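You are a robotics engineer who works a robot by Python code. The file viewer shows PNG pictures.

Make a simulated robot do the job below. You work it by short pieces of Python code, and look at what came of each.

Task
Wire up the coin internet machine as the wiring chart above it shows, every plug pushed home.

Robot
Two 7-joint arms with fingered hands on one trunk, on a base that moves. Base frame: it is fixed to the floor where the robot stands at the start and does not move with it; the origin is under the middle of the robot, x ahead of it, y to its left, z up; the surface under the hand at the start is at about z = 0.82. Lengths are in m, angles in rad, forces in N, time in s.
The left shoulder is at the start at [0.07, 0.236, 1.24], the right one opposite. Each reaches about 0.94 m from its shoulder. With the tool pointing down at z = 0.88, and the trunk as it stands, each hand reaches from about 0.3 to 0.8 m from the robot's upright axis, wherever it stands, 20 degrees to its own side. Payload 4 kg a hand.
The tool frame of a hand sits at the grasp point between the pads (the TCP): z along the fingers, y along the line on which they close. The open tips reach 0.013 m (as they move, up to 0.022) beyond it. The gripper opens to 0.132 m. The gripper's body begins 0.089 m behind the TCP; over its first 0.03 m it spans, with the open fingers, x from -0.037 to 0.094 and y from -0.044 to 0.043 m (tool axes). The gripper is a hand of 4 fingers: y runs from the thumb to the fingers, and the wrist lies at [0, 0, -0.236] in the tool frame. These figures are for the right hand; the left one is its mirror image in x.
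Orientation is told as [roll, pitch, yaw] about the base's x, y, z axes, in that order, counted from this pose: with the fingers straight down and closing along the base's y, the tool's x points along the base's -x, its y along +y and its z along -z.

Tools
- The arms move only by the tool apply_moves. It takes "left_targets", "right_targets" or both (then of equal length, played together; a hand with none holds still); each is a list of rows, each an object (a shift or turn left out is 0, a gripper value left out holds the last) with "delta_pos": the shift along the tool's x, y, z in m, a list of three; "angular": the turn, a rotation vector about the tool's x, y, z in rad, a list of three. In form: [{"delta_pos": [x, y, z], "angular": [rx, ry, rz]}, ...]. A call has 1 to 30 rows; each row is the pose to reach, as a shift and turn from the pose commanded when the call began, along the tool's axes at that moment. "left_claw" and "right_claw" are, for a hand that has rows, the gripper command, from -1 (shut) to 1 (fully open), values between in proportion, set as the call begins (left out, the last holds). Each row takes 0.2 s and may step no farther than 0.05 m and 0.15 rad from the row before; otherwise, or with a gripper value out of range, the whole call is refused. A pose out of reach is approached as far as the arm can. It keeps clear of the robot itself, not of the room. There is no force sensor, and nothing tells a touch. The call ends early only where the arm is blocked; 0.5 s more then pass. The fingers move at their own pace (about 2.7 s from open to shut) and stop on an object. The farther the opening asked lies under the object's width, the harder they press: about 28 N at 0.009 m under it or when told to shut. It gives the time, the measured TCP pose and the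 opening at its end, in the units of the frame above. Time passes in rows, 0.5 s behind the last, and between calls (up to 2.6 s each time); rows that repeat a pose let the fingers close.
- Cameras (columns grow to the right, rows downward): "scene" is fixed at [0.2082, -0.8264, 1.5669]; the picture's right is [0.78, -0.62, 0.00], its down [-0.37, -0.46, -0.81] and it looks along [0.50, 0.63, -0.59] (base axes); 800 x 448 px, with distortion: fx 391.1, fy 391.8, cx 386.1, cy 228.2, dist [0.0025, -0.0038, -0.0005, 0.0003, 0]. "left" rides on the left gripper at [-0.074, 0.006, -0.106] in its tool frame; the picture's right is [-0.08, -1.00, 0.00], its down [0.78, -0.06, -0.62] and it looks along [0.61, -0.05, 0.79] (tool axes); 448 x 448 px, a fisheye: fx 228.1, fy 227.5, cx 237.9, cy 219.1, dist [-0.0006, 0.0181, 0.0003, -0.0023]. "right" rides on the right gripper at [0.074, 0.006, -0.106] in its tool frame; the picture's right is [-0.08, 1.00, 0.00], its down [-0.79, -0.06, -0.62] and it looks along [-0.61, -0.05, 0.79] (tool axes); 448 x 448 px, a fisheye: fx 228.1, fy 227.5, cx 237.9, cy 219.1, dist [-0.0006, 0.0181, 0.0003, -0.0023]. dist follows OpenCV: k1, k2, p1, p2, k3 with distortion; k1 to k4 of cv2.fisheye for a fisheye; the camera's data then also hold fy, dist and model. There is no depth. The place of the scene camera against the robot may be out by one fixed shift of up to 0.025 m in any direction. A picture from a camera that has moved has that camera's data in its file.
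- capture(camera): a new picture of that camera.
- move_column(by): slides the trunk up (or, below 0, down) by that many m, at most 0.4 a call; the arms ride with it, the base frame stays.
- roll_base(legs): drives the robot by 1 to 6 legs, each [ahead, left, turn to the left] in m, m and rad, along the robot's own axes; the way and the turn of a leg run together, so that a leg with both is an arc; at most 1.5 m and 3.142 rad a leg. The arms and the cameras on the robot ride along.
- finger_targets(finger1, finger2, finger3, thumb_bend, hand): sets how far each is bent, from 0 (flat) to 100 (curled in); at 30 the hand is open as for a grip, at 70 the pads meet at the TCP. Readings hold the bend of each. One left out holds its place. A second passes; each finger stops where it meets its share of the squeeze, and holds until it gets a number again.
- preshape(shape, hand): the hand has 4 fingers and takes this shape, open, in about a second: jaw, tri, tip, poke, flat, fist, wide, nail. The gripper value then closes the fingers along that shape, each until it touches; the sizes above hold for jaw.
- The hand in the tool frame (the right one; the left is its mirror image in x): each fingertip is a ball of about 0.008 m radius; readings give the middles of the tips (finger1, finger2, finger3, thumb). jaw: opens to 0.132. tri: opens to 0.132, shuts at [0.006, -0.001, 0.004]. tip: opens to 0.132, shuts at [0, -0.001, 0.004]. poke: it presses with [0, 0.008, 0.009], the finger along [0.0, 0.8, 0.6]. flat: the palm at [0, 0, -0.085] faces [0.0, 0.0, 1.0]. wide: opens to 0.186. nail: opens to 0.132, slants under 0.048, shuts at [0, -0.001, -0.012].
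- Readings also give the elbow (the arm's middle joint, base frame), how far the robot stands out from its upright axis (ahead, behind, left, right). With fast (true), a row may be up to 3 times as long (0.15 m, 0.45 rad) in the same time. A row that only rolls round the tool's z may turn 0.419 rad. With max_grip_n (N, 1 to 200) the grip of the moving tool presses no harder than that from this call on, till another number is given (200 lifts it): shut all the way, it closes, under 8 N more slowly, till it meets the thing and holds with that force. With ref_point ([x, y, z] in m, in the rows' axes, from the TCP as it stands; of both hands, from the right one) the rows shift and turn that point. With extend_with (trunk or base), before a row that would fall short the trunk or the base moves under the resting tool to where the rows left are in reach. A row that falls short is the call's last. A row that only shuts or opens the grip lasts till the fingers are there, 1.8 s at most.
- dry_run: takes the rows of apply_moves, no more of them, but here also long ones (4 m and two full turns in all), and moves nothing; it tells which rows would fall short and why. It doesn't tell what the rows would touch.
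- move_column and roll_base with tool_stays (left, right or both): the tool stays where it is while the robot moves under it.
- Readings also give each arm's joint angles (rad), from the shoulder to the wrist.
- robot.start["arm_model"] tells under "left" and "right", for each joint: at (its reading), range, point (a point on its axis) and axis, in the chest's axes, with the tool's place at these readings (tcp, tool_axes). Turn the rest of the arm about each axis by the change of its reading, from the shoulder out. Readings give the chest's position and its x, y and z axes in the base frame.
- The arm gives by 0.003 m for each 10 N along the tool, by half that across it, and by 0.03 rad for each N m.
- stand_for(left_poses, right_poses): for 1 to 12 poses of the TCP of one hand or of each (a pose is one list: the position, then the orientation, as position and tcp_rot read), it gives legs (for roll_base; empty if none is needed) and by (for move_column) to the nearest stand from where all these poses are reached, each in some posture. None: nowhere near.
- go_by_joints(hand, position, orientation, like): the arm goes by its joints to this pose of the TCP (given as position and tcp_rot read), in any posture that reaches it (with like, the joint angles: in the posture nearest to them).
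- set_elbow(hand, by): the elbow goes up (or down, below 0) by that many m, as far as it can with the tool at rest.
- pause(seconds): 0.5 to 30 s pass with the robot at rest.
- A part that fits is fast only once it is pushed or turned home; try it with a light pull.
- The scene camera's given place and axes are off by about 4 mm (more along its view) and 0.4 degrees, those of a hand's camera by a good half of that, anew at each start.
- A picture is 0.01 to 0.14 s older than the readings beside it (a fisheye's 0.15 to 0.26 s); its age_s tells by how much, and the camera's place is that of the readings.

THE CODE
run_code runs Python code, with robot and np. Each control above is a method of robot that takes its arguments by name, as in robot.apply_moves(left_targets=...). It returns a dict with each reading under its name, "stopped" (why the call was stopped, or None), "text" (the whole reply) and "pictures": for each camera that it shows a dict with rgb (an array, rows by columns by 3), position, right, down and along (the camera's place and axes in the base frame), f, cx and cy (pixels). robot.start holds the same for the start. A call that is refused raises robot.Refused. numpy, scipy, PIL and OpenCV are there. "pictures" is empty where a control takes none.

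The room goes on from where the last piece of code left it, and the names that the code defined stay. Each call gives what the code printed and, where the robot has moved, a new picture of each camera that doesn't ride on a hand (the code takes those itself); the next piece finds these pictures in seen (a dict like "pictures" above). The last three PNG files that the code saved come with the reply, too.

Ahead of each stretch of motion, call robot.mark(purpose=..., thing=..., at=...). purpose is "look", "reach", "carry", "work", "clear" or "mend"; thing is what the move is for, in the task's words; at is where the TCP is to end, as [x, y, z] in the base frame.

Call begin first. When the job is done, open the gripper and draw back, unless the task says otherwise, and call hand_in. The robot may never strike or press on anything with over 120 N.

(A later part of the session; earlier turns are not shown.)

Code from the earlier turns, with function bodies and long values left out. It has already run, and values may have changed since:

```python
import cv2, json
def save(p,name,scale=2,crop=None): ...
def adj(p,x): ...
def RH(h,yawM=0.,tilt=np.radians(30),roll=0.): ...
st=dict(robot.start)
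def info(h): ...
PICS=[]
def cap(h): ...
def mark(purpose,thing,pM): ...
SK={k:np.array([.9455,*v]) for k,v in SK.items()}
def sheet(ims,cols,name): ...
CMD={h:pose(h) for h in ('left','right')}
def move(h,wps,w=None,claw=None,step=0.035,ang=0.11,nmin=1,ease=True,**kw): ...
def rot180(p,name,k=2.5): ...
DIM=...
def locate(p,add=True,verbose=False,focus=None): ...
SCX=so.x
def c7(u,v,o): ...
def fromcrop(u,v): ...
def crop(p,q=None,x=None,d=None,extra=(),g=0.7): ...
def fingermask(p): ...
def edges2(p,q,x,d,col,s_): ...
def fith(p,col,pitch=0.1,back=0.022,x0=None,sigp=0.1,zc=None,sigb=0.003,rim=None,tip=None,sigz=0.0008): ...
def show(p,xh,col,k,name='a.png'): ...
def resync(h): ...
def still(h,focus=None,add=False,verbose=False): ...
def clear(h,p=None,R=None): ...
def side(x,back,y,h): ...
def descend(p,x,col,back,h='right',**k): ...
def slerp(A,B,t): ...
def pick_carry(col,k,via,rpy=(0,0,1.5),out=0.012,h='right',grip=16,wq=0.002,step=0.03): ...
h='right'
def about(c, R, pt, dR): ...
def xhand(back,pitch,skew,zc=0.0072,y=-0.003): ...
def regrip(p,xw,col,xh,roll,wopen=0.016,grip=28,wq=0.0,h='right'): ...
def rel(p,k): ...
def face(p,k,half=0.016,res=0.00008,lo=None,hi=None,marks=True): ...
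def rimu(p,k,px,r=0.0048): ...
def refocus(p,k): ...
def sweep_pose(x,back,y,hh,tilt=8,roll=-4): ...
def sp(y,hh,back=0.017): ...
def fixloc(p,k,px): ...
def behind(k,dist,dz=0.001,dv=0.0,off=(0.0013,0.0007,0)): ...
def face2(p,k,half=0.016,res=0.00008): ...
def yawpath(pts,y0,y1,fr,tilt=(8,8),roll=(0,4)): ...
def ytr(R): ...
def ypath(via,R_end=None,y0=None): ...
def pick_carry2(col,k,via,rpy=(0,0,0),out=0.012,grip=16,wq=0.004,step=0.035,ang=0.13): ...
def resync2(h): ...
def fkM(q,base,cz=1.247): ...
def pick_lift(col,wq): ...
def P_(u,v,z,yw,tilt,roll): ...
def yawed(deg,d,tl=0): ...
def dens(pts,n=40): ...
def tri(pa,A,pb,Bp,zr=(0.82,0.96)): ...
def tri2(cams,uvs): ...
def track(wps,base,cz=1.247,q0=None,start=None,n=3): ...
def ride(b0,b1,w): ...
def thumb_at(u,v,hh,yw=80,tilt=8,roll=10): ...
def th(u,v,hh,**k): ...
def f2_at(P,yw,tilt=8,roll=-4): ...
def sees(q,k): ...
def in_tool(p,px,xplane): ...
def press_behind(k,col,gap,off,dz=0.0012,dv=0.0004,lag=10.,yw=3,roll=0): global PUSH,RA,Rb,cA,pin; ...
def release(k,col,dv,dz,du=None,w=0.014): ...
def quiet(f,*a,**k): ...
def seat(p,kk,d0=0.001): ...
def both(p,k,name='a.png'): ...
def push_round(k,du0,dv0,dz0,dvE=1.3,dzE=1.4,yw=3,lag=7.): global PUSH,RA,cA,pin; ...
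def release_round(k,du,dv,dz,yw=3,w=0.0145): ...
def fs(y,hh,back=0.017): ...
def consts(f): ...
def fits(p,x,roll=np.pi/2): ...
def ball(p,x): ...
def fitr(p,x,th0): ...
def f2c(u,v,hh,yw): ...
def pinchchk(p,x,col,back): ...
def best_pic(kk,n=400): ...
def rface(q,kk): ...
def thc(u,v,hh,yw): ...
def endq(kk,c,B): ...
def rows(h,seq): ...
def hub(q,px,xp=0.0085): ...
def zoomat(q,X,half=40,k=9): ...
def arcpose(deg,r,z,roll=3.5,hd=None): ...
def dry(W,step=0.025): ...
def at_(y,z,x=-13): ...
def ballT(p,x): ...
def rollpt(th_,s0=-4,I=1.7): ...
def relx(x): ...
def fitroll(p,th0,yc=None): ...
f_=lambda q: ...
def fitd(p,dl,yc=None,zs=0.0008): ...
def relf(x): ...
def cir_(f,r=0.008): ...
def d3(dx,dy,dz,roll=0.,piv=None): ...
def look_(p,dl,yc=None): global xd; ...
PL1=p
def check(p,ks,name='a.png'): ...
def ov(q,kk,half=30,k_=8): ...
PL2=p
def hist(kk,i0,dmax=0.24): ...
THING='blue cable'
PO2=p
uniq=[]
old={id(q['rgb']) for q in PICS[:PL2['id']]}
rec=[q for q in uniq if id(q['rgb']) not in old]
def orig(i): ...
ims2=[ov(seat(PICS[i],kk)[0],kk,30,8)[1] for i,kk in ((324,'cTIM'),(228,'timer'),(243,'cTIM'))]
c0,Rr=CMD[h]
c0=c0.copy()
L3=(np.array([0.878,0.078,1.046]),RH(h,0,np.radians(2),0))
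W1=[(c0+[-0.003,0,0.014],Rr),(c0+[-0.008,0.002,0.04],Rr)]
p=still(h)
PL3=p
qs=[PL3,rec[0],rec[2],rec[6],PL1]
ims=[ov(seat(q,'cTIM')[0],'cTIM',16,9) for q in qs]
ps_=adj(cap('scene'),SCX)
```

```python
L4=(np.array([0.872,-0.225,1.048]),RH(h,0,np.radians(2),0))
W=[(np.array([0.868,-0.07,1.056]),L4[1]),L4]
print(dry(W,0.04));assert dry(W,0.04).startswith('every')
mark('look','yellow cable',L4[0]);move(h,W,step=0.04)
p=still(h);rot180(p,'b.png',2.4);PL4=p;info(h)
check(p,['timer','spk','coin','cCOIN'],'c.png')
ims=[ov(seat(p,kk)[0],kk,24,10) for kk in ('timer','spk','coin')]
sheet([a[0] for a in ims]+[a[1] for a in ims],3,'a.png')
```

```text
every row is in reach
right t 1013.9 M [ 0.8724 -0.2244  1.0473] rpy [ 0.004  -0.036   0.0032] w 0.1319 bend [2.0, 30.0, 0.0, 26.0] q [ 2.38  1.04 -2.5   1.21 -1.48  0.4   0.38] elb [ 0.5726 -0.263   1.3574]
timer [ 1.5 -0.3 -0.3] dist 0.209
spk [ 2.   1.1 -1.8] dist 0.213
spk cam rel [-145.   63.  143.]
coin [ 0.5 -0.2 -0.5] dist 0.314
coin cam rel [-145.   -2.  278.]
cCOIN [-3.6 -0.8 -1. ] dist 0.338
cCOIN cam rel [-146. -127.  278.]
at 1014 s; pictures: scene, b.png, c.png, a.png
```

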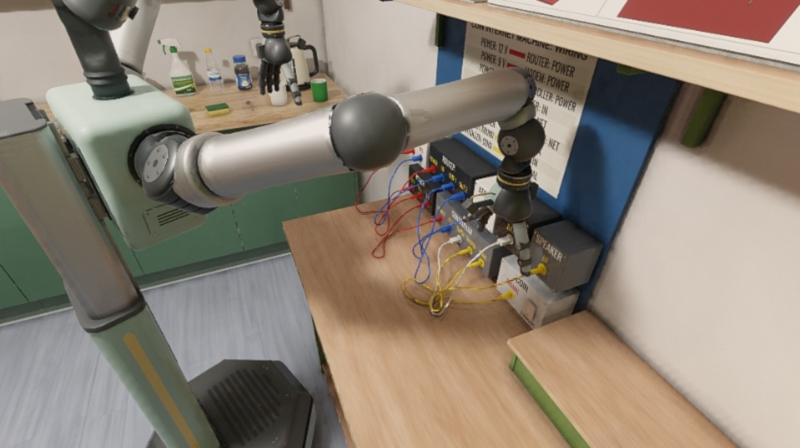

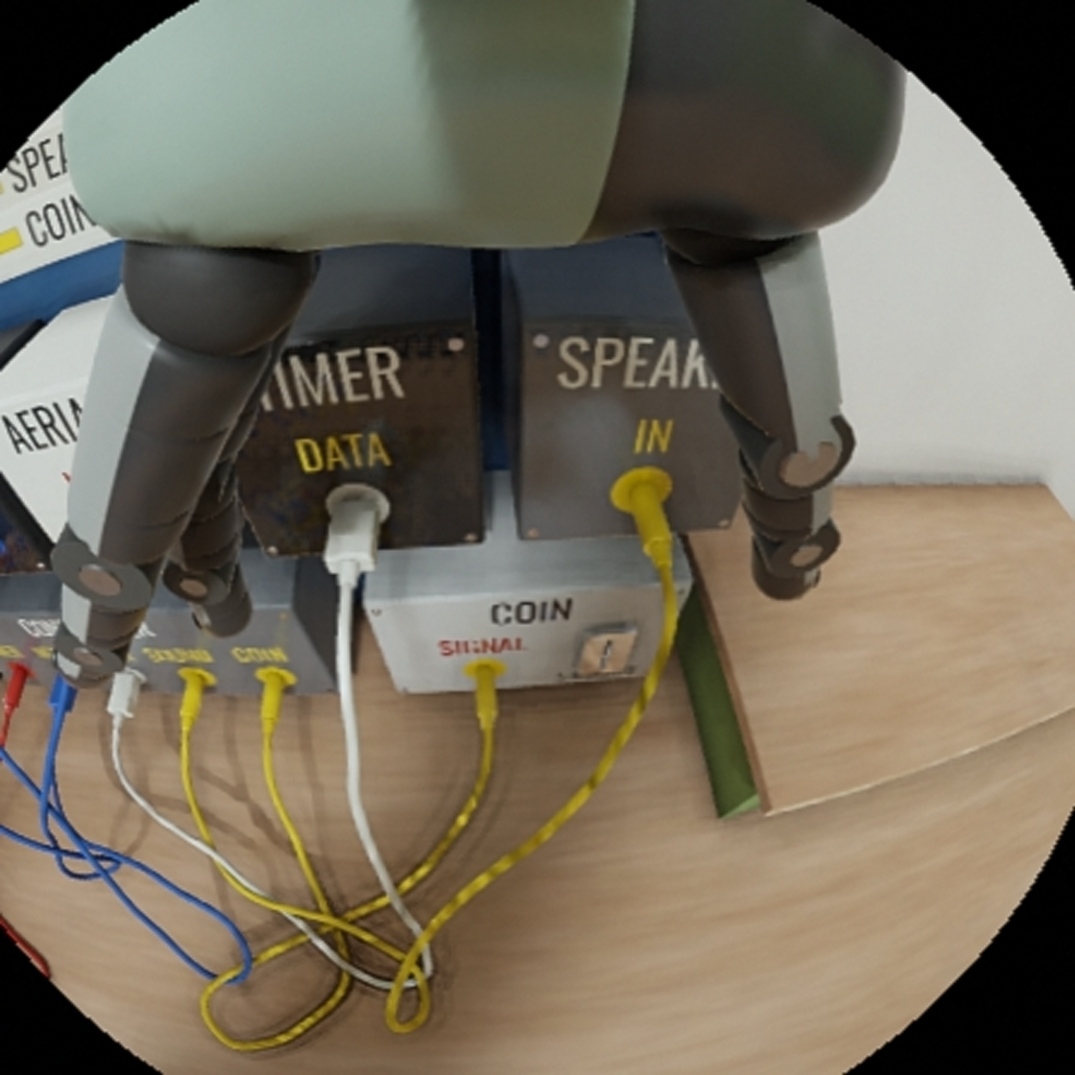

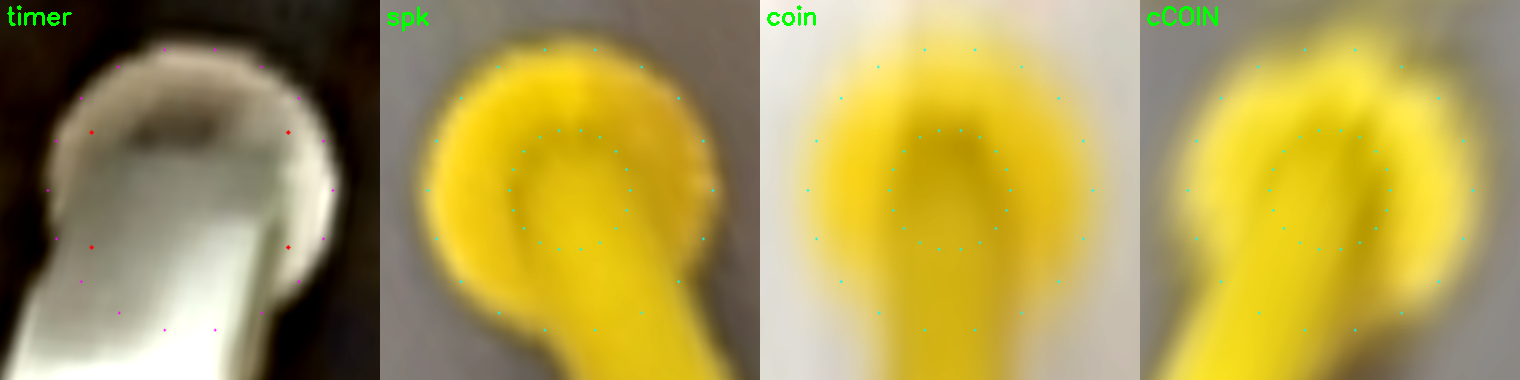

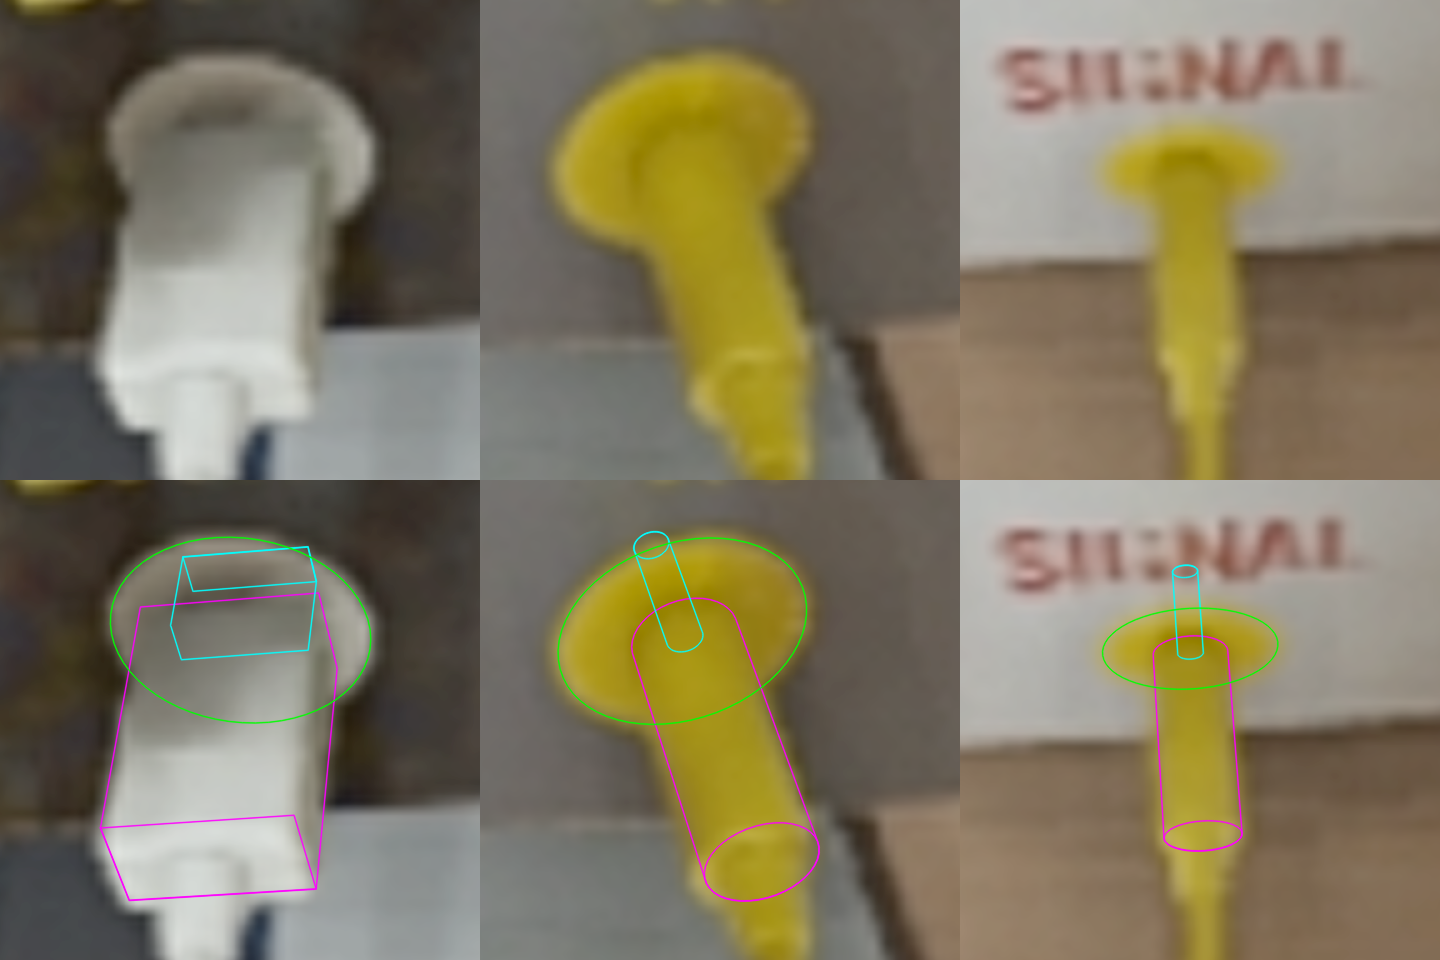

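```python
first={}
for q in PICS[:487]:
    if q.get('h')=='right' and id(q['rgb']) not in first:first[id(q['rgb'])]=q
ims=[]
for kk in ('spk','coin','cSND','cCOIN'):
    out=[]
    for q in first.values():
        if np.linalg.norm(q['tcp']-SK[kk])<0.06:
            qq,r_=seat(q,kk);out.append((q['id'],r_,qq))
    print(kk,' | '.join('%d %s'%(a,b) for a,b,c in out[-7:]))
    ims.append(cv2.resize(quiet(rface,out[-1][2],kk),(380,380)))
q,_=seat(PL4,'spk');ims2=[cv2.resize(quiet(rface,q,'spk'),(380,380))]
for P_x,kk in ((PL2,'spk'),(PL4,'coin'),(PO2,'cSND')):ims2.append(cv2.resize(quiet(rface,seat(P_x,kk)[0],kk),(380,380)))
sheet(ims+ims2,4,'a.png');print(DIM['y'])
vals=[]
for i in range(4):
    pp=cap(h);locate(pp,False,False,None);vals.append(seat(pp,'spk')[1])
print(vals)
```

```text
spk 141 [ 7.7 -1.   0.2] | 142 [ 0.6 -2.5  0.7] | 143 [ 5.3 -3.   3.1] | 144 [ 5.7 -1.2 -0.5] | 145 [-0.2 -8.  -3.6] | 146 [ 0.4 -4.3  1.9] | 147 [ 1.  -2.3  2. ]
coin 49 [10.7  7.6 -2. ] | 50 [10.1  8.2 -0.7] | 85 [ 7.1  1.7 -1.4] | 87 [ 6.3 -1.2  0.9] | 88 [ 0.9 -2.5  2.7] | 89 [ 1.  -1.3  2.9] | 90 [ 1.3 -0.9  2.5]
cSND 75 [-0.7 -5.6  6.3] | 76 [-0.8 -2.9  2.7] | 77 [-1.  -4.1  2. ] | 80 [ 0.8  1.4 -1.2] | 82 [1.9 3.3 1.6] | 83 [2.1 3.5 0.7] | 84 [3.4 4.7 2.1]
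cCOIN 78 [7.2 1.8 1.5] | 79 [ 5.3 -3.   0.7] | 80 [ 5.5 -1.5  0.9] | 81 [ 2.  -5.5  0.1] | 82 [ 0.7 -4.9 -0.7] | 83 [ 0.3 -3.2  0.6] | 84 [ 0.4 -3.5 -1.5]
{'L': 0.0274, 'W': 0.0102, 'H': 0.0102, 'Lm': 0.013, 'Wm': 0.0035, 'Hm': 0.0035, 'round': True}
[array([ 1.8,  1.1, -1.7]), array([ 1.8,  1.1, -1.5]), array([ 2.2,  2.1, -1.8]), array([ 1.8,  1.1, -1.7])]
at 1014 s; pictures: a.png
```

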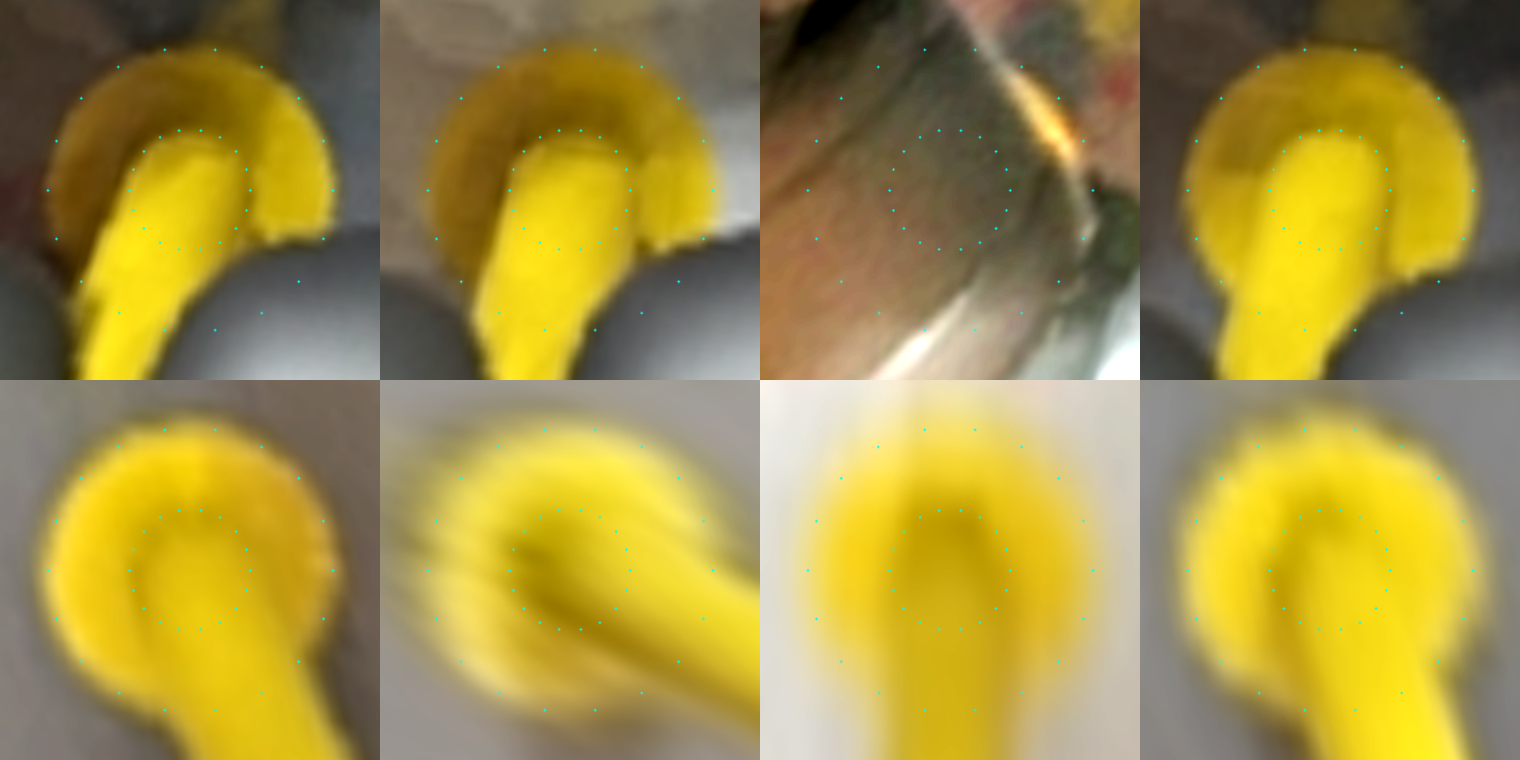

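```python
for tg in ([0.68,-0.20,1.09],[0.70,-0.16,1.08],[0.72,-0.12,1.08]):
    W=[(np.array([0.80,(-0.225+tg[1])/2,1.07]),RH(h,0,np.radians(8),0)),(np.array(tg),RH(h,0,np.radians(20),0))]
    d_=dry(W,0.04);print(tg,d_)
    if d_.startswith('every'):break
assert d_.startswith('every')
mark('clear','coin internet machine',W[-1][0]);move(h,W,step=0.04)
p=still(h);rot180(p,'b.png',2.4);info(h);print(st['left_grip_width'])
ps_=cap('scene');save(ps_['rgb'][20:330,340:610].copy(),'a.png',4.5)
```

```text
[0.68, -0.2, 1.09] right hand would fall short: row 1, 2, 3, 4, 5, 6 (row 1: joint 3, 5 at its end (1 is at the shoulder); short by 0.01 m and 0.0 rad; another posture of the arm reaches the last pose; with extend_with the robot looks for a place from which the rows are in reach
[0.7, -0.16, 1.08] right hand would fall short: row 1, 2, 3, 4, 5, 6 (row 1: joint 3, 5 at its end (1 is at the shoulder); short by 0.006 m and 0.0 rad; another posture of the arm reaches the last pose; with extend_with the robot looks for a place from which the rows are in reac
[0.72, -0.12, 1.08] right hand would fall short: row 2, 3, 4, 5, 6 (row 2: joint 3, 5 at its end (1 is at the shoulder); short by 0.031 m and 0.035 rad; another posture of the arm reaches the last pose; with extend_with the robot looks for a place from which the rows are in reach
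Traceback (most recent call last):
  File "code461", line 5, in <module>
    assert d_.startswith('every')
           ~~~~~~~~~~~~~^^^^^^^^^
AssertionError
at 1014 s; pictures: scene
```

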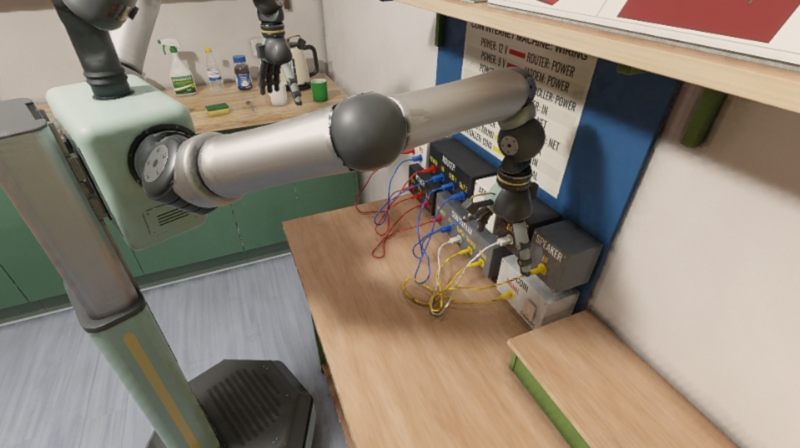

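```python
ok=None
for tg,tl in (([0.70,-0.10,1.045],2),([0.70,-0.05,1.045],2),([0.72,0.0,1.05],4),([0.70,0.05,1.05],4),([0.72,0.05,1.05],0)):
    W=[(np.array(tg),RH(h,0,np.radians(tl),0))]
    d_=dry(W,0.04);print(tg,d_[:110])
    if d_.startswith('every'):ok=W;break
if ok:
    mark('clear','coin internet machine',ok[-1][0]);move(h,ok,step=0.04)
    p=still(h);rot180(p,'b.png',2.4);info(h);print(st['left_grip_width'])
    ps_=cap('scene');save(ps_['rgb'][20:330,340:610].copy(),'a.png',4.5)
```

```text
[0.7, -0.1, 1.045] right hand would fall short: row 2, 3, 4, 5, 6, 7 (row 2: joint 3, 5 at its end (1 is at the shoulder); short 
[0.7, -0.05, 1.045] right hand would fall short: row 3, 4 (row 3: joint 3, 5 at its end (1 is at the shoulder); short by 0.024 m a
[0.72, 0.0, 1.05] every row is in reach
right t 1016.7 M [0.7189 0.0004 1.048 ] rpy [-0.002  -0.071   0.0002] w 0.1319 bend [1.0, 30.0, 0.0, 26.0] q [ 2.48  0.99 -2.31  2.13 -1.38  0.35  1.37] elb [ 0.5593 -0.2561  1.3916]
0.1317
at 1017 s; pictures: scene, b.png, a.png
```

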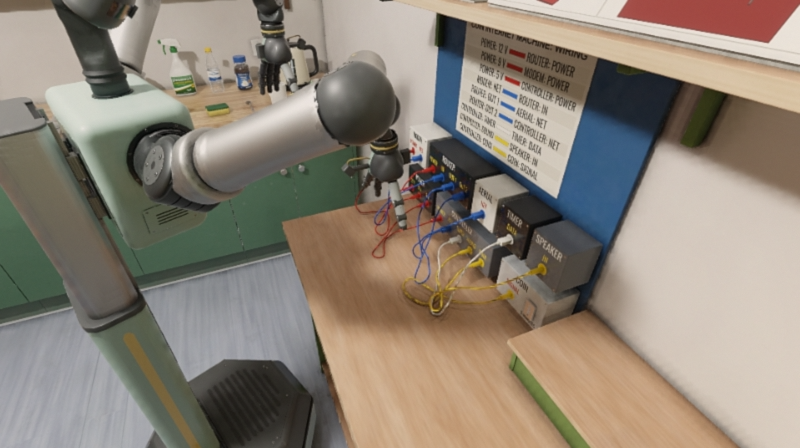

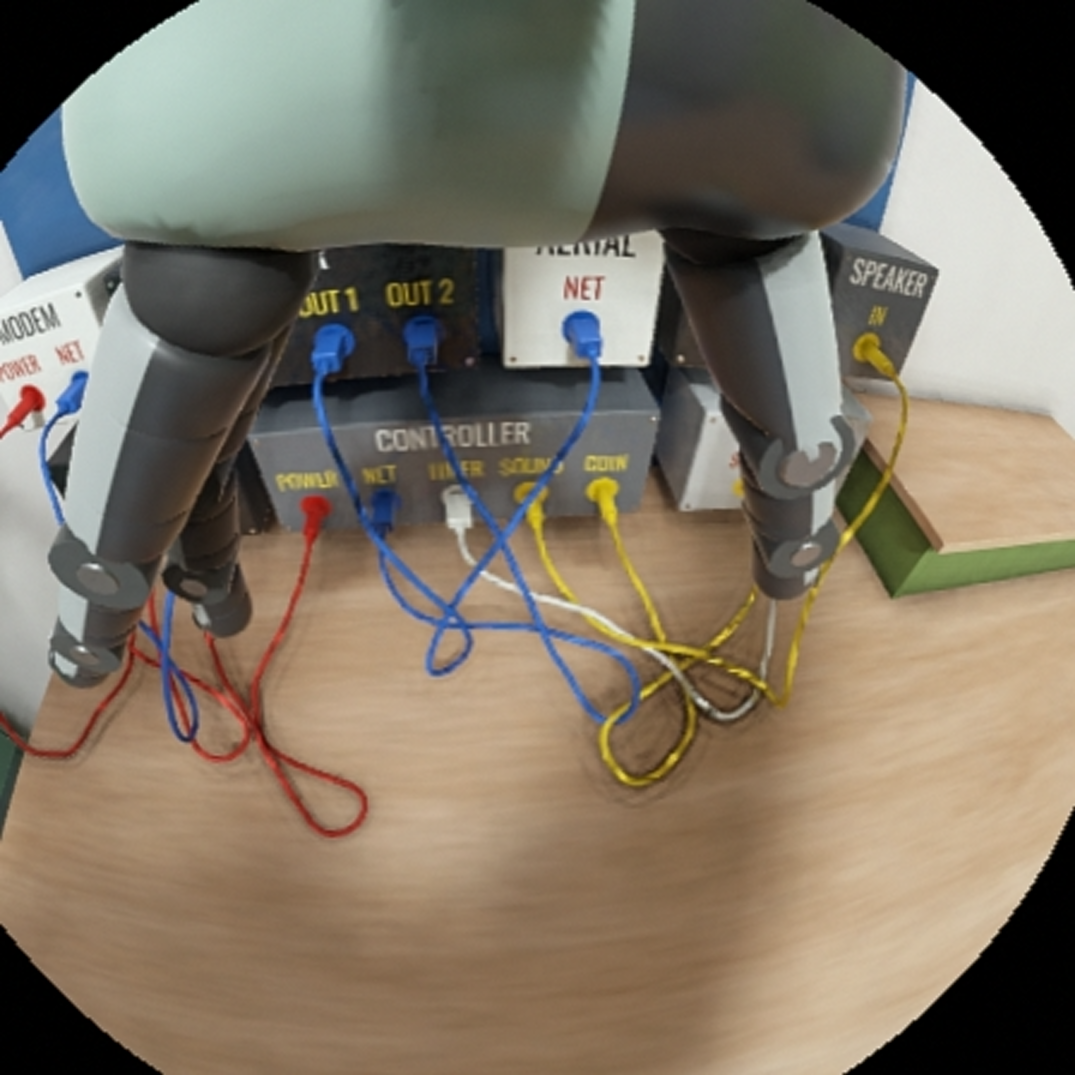

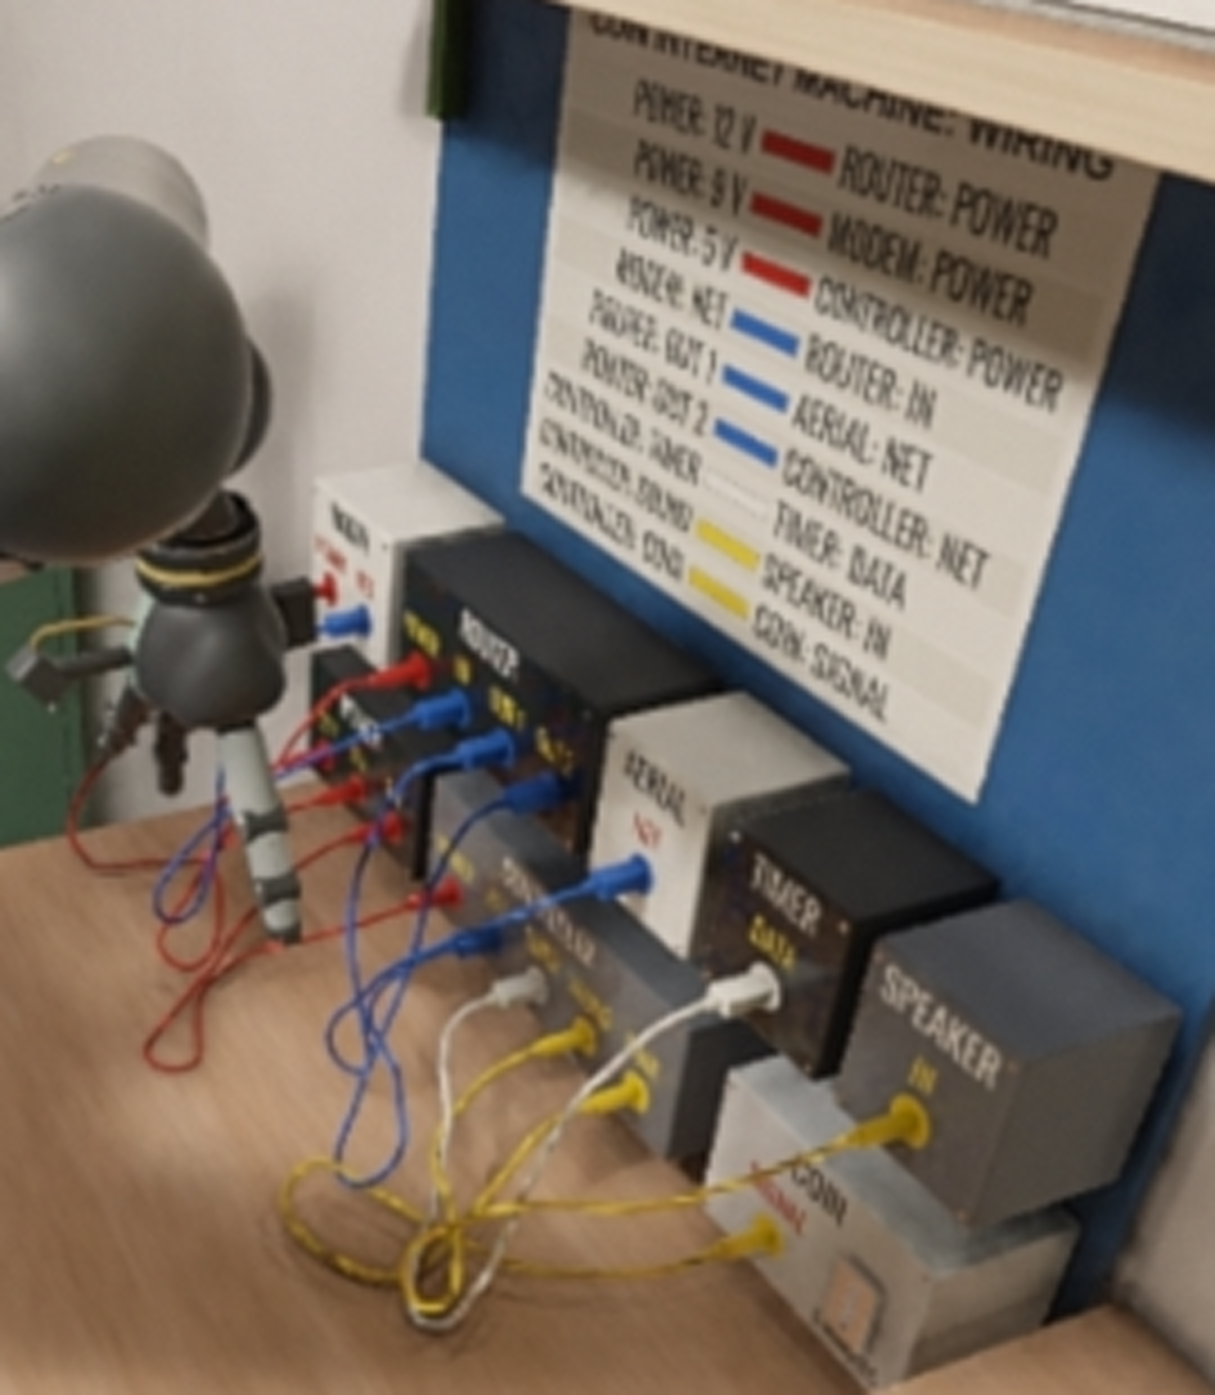

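```python
q,r_=seat(p,'mPOW');print(r_)
a=ov(q,'mPOW',20,12);b=ov(seat(p,'mNET')[0],'mNET',20,12)
sheet(a+b[:1],3,'a.png')
```

```text
[-5.1 -0.8 -3.2]
at 1017 s; pictures: a.png
```

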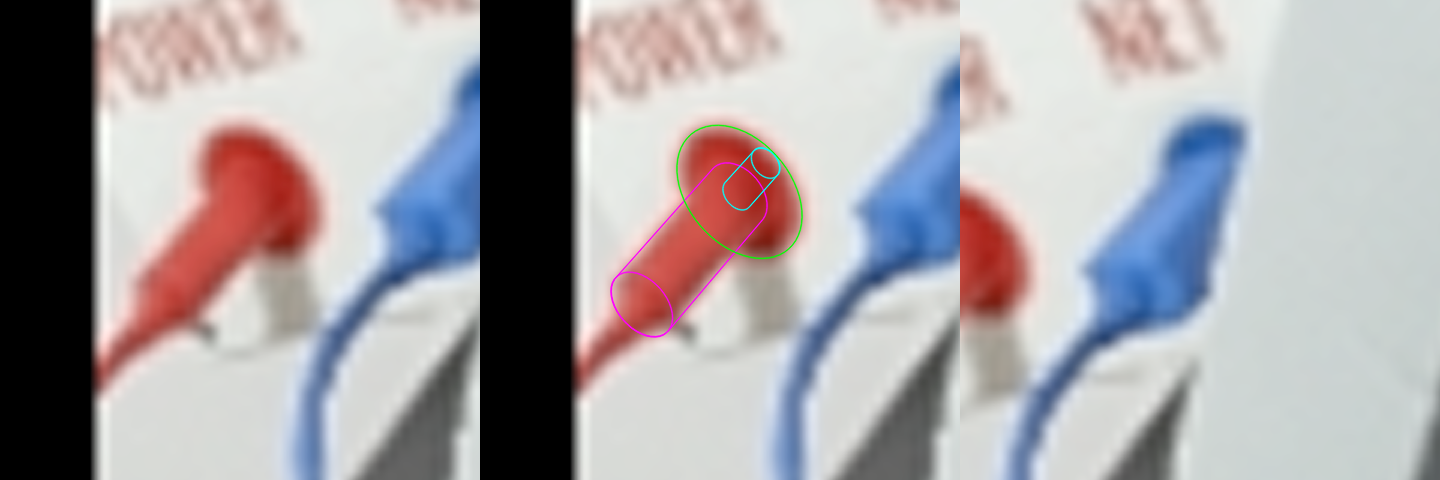

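Request:
hand_in()

```text
Handed in.
```

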